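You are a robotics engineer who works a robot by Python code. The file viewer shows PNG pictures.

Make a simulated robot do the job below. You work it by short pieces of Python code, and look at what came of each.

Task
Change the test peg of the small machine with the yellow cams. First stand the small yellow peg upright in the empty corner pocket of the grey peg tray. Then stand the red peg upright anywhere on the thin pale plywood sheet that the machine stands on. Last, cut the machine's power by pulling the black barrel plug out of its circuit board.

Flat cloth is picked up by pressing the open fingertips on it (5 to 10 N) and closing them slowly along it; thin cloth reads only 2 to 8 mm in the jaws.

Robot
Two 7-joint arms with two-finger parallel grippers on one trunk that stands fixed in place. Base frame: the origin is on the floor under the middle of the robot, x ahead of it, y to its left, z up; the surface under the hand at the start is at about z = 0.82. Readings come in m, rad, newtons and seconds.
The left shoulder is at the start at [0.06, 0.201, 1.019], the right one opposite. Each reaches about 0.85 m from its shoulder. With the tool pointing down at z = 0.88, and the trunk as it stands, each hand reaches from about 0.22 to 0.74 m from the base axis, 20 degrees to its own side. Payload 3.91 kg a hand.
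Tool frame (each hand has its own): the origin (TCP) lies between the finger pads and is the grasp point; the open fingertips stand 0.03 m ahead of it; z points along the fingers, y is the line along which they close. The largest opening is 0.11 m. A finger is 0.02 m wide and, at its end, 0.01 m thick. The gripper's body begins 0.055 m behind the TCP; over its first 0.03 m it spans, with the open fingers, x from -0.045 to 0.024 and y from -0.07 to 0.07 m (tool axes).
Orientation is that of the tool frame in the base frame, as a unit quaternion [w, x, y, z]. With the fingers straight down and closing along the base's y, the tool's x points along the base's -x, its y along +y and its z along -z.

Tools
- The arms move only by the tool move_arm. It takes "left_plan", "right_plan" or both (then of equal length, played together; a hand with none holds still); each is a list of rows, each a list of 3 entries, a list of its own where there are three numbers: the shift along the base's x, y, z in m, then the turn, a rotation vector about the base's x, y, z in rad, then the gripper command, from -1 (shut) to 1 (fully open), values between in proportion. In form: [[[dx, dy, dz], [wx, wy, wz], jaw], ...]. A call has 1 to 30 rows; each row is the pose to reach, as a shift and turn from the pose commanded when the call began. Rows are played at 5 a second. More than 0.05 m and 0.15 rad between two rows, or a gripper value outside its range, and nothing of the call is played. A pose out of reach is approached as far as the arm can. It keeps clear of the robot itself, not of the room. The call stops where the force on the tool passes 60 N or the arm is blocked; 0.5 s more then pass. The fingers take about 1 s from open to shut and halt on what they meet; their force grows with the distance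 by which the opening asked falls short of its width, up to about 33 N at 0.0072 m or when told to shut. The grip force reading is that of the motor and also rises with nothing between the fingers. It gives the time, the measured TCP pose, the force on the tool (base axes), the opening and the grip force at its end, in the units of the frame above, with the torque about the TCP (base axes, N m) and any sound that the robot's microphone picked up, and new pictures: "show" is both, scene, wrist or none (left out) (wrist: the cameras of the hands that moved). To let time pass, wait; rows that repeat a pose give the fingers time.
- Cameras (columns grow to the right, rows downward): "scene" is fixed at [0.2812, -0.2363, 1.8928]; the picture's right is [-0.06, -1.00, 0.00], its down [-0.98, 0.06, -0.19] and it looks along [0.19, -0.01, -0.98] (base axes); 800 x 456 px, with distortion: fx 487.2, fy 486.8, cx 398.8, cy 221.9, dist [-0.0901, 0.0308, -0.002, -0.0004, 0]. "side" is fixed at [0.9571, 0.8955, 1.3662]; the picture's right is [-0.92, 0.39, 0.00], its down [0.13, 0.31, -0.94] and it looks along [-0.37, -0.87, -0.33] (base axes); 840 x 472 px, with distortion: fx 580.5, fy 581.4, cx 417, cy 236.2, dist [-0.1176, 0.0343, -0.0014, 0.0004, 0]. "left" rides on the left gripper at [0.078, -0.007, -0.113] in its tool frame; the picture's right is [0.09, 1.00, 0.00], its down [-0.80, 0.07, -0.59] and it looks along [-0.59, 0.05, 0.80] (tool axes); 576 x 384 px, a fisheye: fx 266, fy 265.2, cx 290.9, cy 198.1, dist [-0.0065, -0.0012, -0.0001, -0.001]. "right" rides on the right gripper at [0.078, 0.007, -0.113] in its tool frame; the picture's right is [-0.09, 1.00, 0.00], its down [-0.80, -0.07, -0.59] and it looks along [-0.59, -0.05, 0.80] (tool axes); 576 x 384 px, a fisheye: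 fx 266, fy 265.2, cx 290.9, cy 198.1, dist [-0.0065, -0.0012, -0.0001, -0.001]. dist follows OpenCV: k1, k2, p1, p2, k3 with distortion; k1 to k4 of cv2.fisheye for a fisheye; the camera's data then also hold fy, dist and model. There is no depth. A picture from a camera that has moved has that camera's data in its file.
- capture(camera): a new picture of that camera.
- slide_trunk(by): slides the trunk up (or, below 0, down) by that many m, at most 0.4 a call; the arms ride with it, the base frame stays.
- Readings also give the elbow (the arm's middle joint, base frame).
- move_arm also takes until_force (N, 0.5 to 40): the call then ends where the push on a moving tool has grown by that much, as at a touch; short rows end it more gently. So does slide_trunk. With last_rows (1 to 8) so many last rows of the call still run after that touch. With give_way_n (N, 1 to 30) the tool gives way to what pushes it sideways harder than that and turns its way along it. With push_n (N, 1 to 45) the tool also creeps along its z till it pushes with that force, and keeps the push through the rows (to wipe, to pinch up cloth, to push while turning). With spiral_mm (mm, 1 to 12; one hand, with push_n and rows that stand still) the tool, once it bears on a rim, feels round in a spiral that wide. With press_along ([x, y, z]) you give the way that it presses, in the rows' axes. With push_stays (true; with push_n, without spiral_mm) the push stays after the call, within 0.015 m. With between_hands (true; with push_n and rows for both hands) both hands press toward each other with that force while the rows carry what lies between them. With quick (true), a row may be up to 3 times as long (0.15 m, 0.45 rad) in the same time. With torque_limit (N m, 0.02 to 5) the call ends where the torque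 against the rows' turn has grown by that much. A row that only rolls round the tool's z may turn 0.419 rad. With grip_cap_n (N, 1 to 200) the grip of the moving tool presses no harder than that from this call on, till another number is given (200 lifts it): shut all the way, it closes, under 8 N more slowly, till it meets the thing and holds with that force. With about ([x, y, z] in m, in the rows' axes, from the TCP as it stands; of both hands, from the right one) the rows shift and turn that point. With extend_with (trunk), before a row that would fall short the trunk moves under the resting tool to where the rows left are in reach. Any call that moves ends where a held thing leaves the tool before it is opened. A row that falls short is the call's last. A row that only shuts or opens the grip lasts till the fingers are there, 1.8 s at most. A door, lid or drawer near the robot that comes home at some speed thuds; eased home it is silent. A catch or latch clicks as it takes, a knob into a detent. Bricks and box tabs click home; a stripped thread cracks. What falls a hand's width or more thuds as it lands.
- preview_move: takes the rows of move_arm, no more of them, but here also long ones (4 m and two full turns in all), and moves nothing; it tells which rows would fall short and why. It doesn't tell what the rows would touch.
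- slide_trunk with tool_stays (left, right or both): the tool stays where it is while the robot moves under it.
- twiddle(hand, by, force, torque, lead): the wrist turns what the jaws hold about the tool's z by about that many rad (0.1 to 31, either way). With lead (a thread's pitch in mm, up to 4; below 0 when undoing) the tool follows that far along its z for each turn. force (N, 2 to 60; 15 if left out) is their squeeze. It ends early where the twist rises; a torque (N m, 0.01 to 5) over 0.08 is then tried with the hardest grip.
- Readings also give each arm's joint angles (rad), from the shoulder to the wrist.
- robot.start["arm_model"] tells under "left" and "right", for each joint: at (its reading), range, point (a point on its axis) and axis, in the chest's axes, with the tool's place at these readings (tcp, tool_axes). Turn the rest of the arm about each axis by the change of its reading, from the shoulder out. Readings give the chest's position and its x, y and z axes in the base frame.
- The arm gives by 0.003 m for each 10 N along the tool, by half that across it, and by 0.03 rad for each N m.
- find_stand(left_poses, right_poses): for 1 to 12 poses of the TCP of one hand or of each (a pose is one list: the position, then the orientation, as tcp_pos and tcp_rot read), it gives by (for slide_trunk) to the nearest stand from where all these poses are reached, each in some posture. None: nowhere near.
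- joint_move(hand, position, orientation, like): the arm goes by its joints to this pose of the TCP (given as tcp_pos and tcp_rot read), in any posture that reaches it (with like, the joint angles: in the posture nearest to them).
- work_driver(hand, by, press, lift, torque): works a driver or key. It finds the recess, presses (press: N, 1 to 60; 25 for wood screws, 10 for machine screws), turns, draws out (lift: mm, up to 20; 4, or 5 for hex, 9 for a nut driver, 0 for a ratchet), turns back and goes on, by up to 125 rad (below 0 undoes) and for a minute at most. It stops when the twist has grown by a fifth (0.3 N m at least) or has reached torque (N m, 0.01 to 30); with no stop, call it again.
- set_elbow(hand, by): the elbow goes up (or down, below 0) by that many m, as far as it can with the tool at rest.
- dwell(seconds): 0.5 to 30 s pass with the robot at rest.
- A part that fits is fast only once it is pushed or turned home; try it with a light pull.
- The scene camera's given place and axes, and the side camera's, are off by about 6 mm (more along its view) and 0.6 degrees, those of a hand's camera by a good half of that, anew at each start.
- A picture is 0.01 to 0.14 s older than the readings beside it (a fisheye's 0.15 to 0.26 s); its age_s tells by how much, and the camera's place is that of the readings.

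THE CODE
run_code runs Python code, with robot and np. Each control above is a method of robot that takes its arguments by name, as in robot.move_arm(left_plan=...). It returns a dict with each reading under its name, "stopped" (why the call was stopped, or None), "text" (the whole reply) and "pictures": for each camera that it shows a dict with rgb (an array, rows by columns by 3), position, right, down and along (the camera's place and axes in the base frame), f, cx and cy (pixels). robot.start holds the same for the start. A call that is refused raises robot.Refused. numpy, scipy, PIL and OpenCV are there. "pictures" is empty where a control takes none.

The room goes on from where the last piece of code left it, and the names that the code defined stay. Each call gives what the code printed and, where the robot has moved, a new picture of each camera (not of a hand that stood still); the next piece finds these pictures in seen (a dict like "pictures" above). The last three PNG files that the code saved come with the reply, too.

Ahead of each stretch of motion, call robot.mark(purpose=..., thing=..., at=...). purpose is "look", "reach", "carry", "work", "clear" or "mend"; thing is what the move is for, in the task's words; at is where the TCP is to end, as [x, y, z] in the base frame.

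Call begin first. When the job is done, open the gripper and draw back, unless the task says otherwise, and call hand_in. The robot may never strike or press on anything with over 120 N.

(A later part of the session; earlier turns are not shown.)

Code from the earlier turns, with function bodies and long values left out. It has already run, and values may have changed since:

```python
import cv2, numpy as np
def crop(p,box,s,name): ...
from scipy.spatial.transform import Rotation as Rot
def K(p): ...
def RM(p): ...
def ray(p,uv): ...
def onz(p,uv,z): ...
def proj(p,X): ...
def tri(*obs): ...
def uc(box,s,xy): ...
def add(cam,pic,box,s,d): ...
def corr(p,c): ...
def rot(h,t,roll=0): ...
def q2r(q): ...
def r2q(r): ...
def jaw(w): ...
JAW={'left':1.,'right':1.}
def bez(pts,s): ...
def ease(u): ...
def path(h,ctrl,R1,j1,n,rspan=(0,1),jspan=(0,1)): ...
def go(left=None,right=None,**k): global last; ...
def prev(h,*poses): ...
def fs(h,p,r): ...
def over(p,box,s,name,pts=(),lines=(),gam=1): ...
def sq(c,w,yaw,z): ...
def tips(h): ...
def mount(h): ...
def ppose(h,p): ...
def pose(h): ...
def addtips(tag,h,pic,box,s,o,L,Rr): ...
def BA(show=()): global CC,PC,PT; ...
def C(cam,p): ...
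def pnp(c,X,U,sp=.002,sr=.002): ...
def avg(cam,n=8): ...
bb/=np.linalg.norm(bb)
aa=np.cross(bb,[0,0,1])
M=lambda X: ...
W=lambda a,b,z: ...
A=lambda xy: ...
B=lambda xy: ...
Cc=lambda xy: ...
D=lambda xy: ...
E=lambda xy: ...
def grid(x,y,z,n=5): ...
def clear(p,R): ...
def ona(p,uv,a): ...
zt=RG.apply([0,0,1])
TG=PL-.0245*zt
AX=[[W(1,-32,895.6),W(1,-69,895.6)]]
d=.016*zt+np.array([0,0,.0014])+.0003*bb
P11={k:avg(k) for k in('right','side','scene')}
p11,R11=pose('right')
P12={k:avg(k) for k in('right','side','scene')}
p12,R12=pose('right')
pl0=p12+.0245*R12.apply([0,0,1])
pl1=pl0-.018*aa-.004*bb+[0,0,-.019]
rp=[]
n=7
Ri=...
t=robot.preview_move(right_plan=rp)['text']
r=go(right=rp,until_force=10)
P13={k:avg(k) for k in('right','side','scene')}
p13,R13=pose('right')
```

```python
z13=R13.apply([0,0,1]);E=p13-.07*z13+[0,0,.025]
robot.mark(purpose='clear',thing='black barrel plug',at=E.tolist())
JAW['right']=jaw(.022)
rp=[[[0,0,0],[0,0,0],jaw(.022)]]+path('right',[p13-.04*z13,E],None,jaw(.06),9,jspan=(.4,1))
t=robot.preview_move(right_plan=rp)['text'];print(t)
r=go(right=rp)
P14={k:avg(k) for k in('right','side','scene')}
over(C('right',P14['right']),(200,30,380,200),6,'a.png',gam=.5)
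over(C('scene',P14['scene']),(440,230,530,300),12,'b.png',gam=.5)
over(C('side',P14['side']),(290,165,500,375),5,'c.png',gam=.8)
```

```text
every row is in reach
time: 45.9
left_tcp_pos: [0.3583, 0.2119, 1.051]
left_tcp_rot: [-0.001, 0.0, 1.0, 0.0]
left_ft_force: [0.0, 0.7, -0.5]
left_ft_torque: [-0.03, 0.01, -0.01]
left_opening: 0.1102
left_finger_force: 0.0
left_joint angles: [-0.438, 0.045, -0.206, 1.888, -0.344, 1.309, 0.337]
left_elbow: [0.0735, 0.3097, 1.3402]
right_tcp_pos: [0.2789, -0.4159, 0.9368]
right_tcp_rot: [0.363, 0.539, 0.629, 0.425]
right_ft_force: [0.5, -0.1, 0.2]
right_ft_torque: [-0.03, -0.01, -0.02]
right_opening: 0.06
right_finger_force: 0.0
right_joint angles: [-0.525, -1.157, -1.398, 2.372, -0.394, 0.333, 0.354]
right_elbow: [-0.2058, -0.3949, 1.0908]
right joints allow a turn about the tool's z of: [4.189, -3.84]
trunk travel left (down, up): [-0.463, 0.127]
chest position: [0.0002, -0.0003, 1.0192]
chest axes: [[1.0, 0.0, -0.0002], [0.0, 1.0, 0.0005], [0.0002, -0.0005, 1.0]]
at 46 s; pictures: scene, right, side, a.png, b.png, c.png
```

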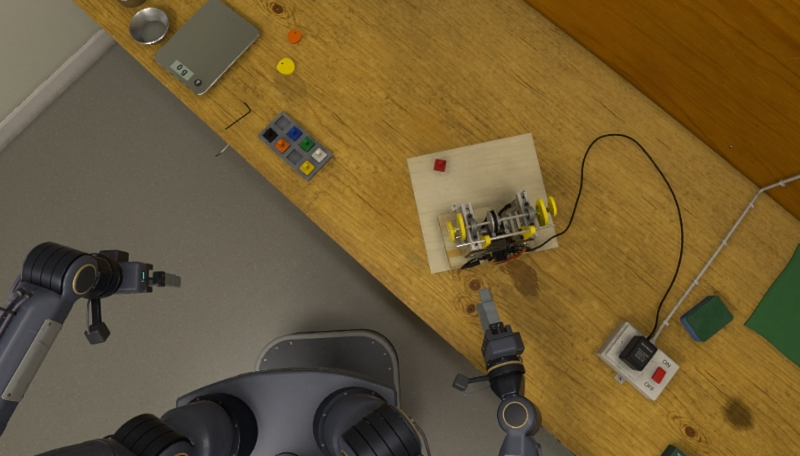

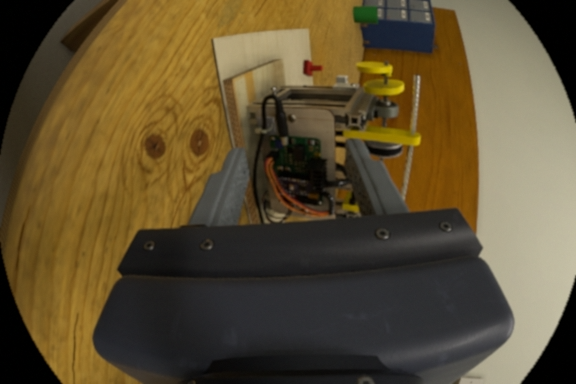

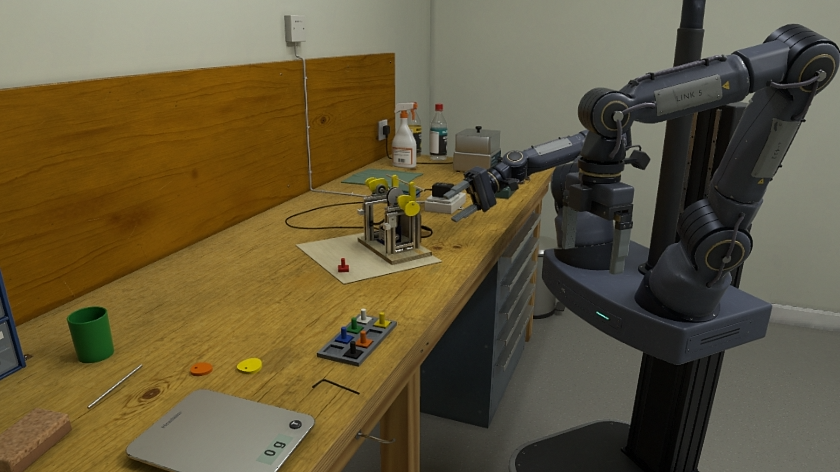

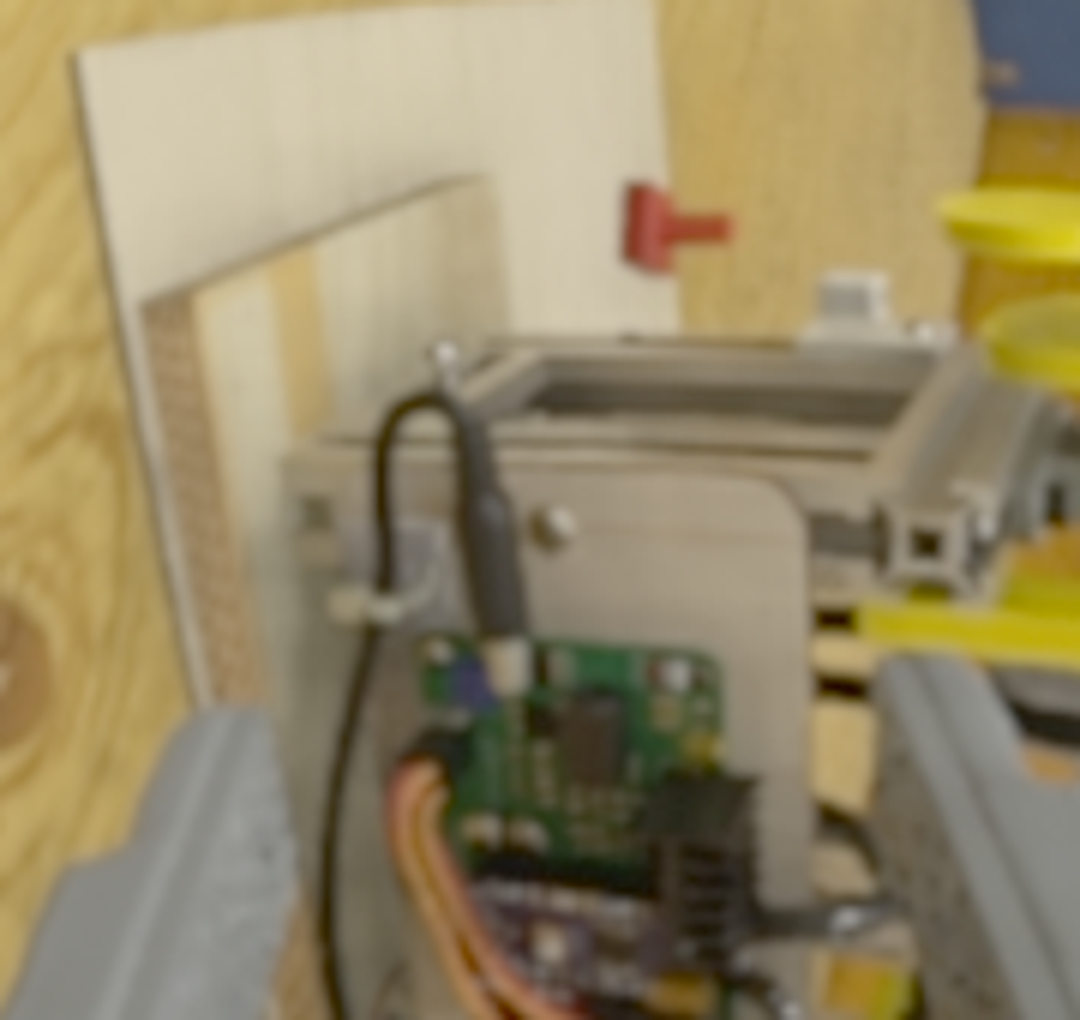

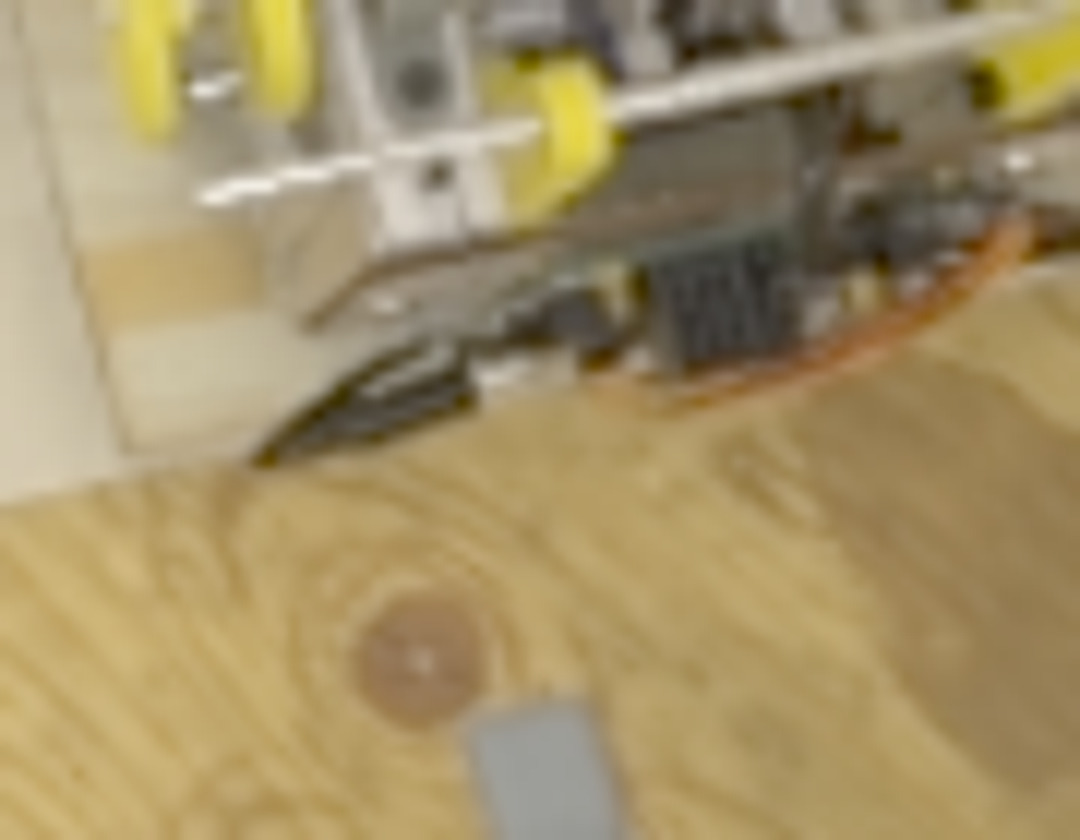

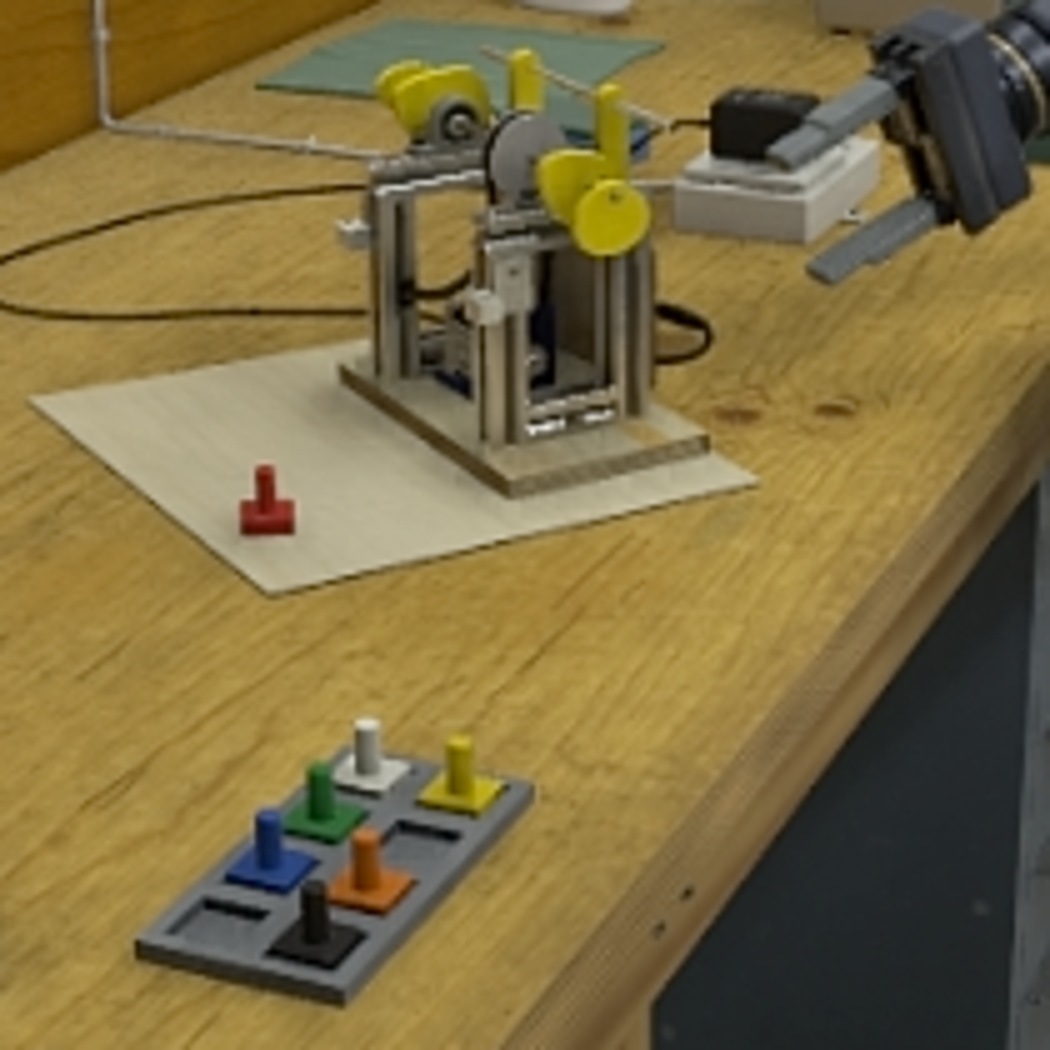

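```python
r=robot.dwell(seconds=4)
P15={k:avg(k) for k in('right','scene')}
over(C('right',P15['right']),(200,30,380,200),6,'a.png',gam=.5)
over(C('scene',P15['scene']),(440,230,530,300),12,'b.png',gam=.5)
X,e=tri((C('right',P14['right']),uc((200,30),6,(511,693))),(C('scene',P14['scene']),uc((440,230),12,(535,370))));print(M(X),e)
```

```text
[ -4.9 -65.3 884.6] [array([0. , 0.4]), array([-0.2, -0. ])]
at 50 s; pictures: scene, side, a.png, b.png
```

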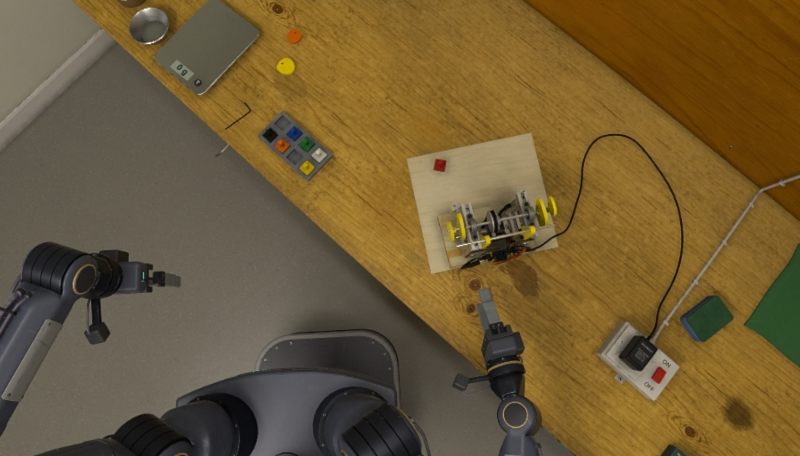

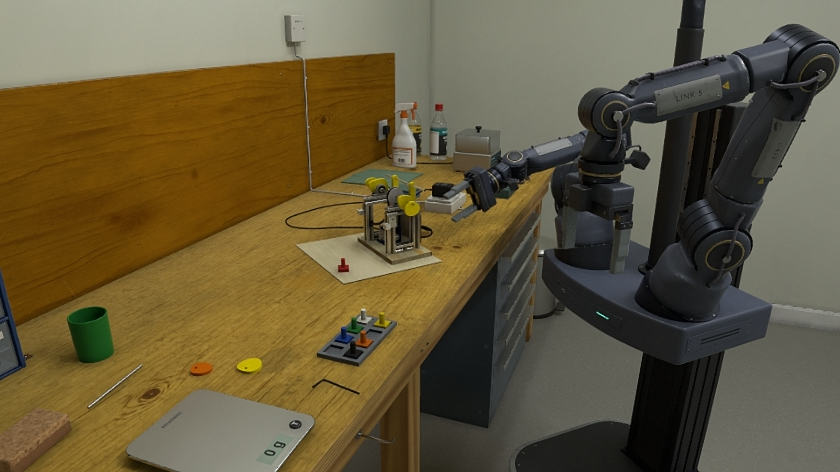

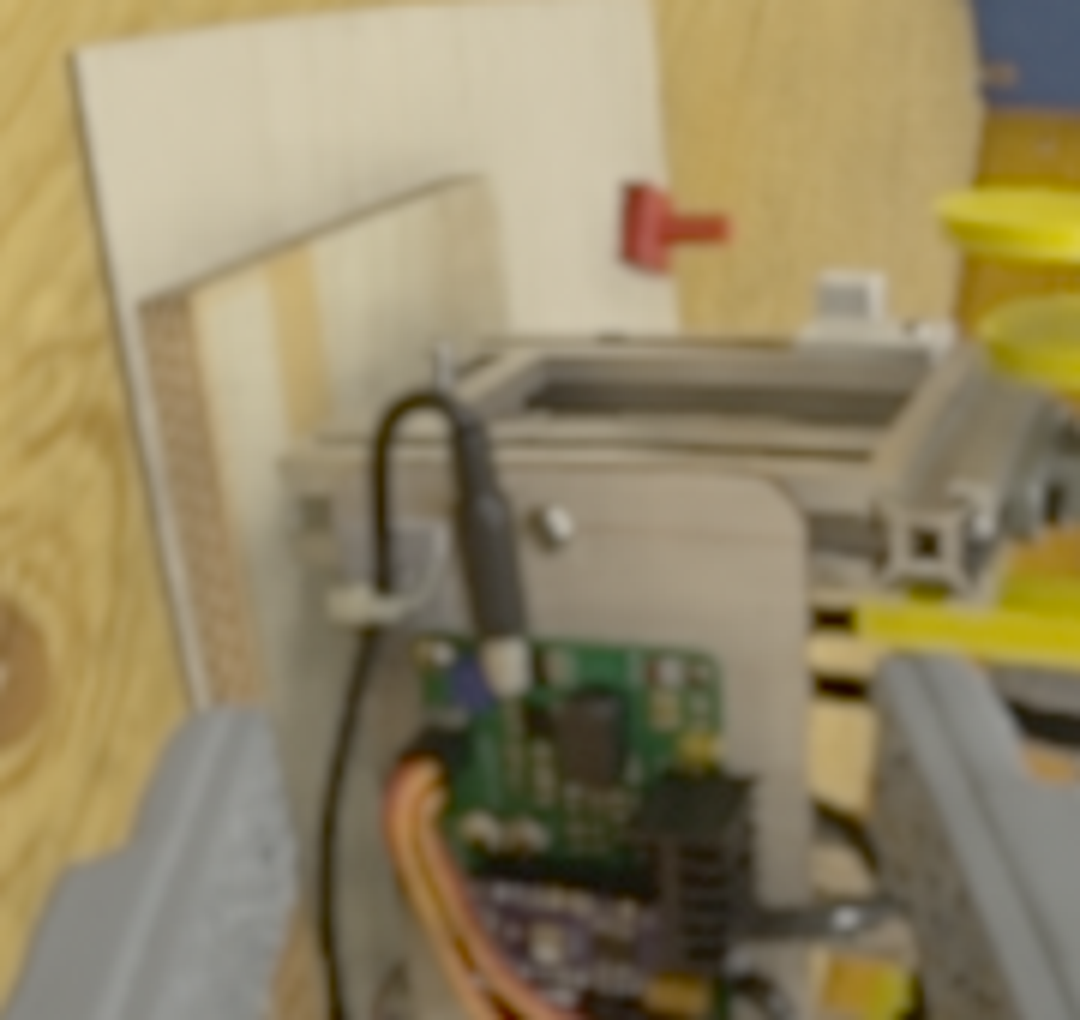

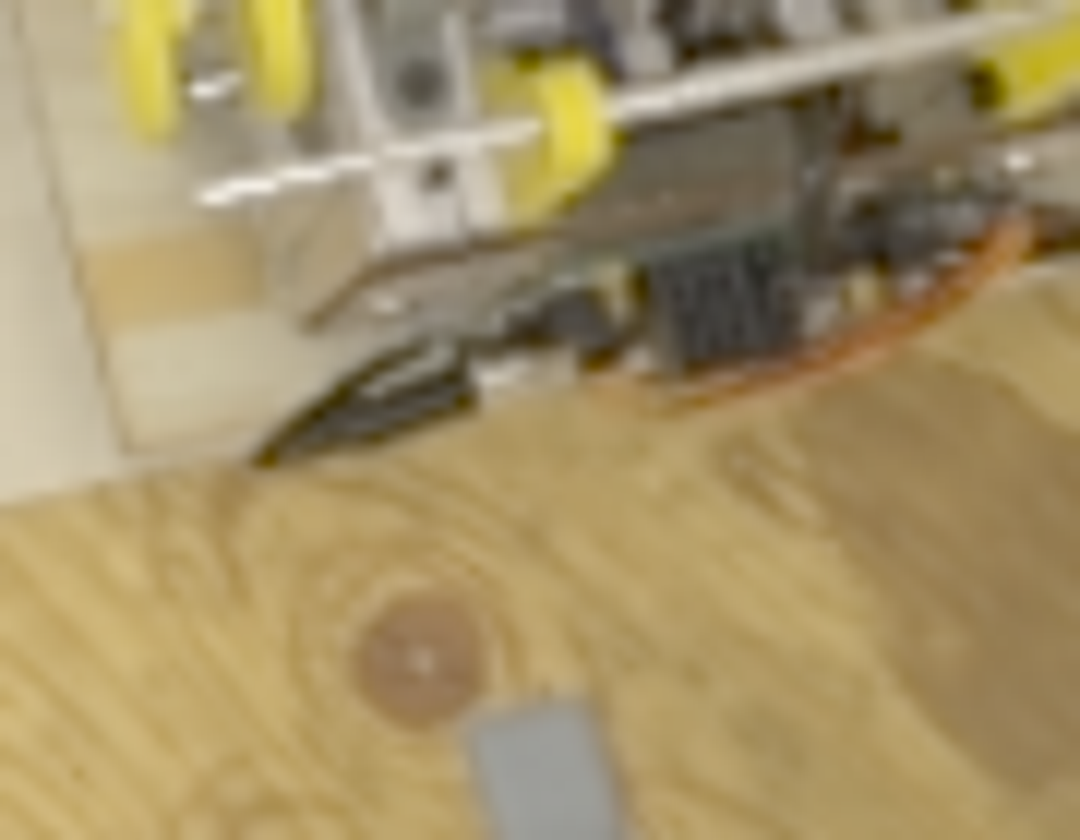

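Request:
hand_in()

```text
Handed in.
```

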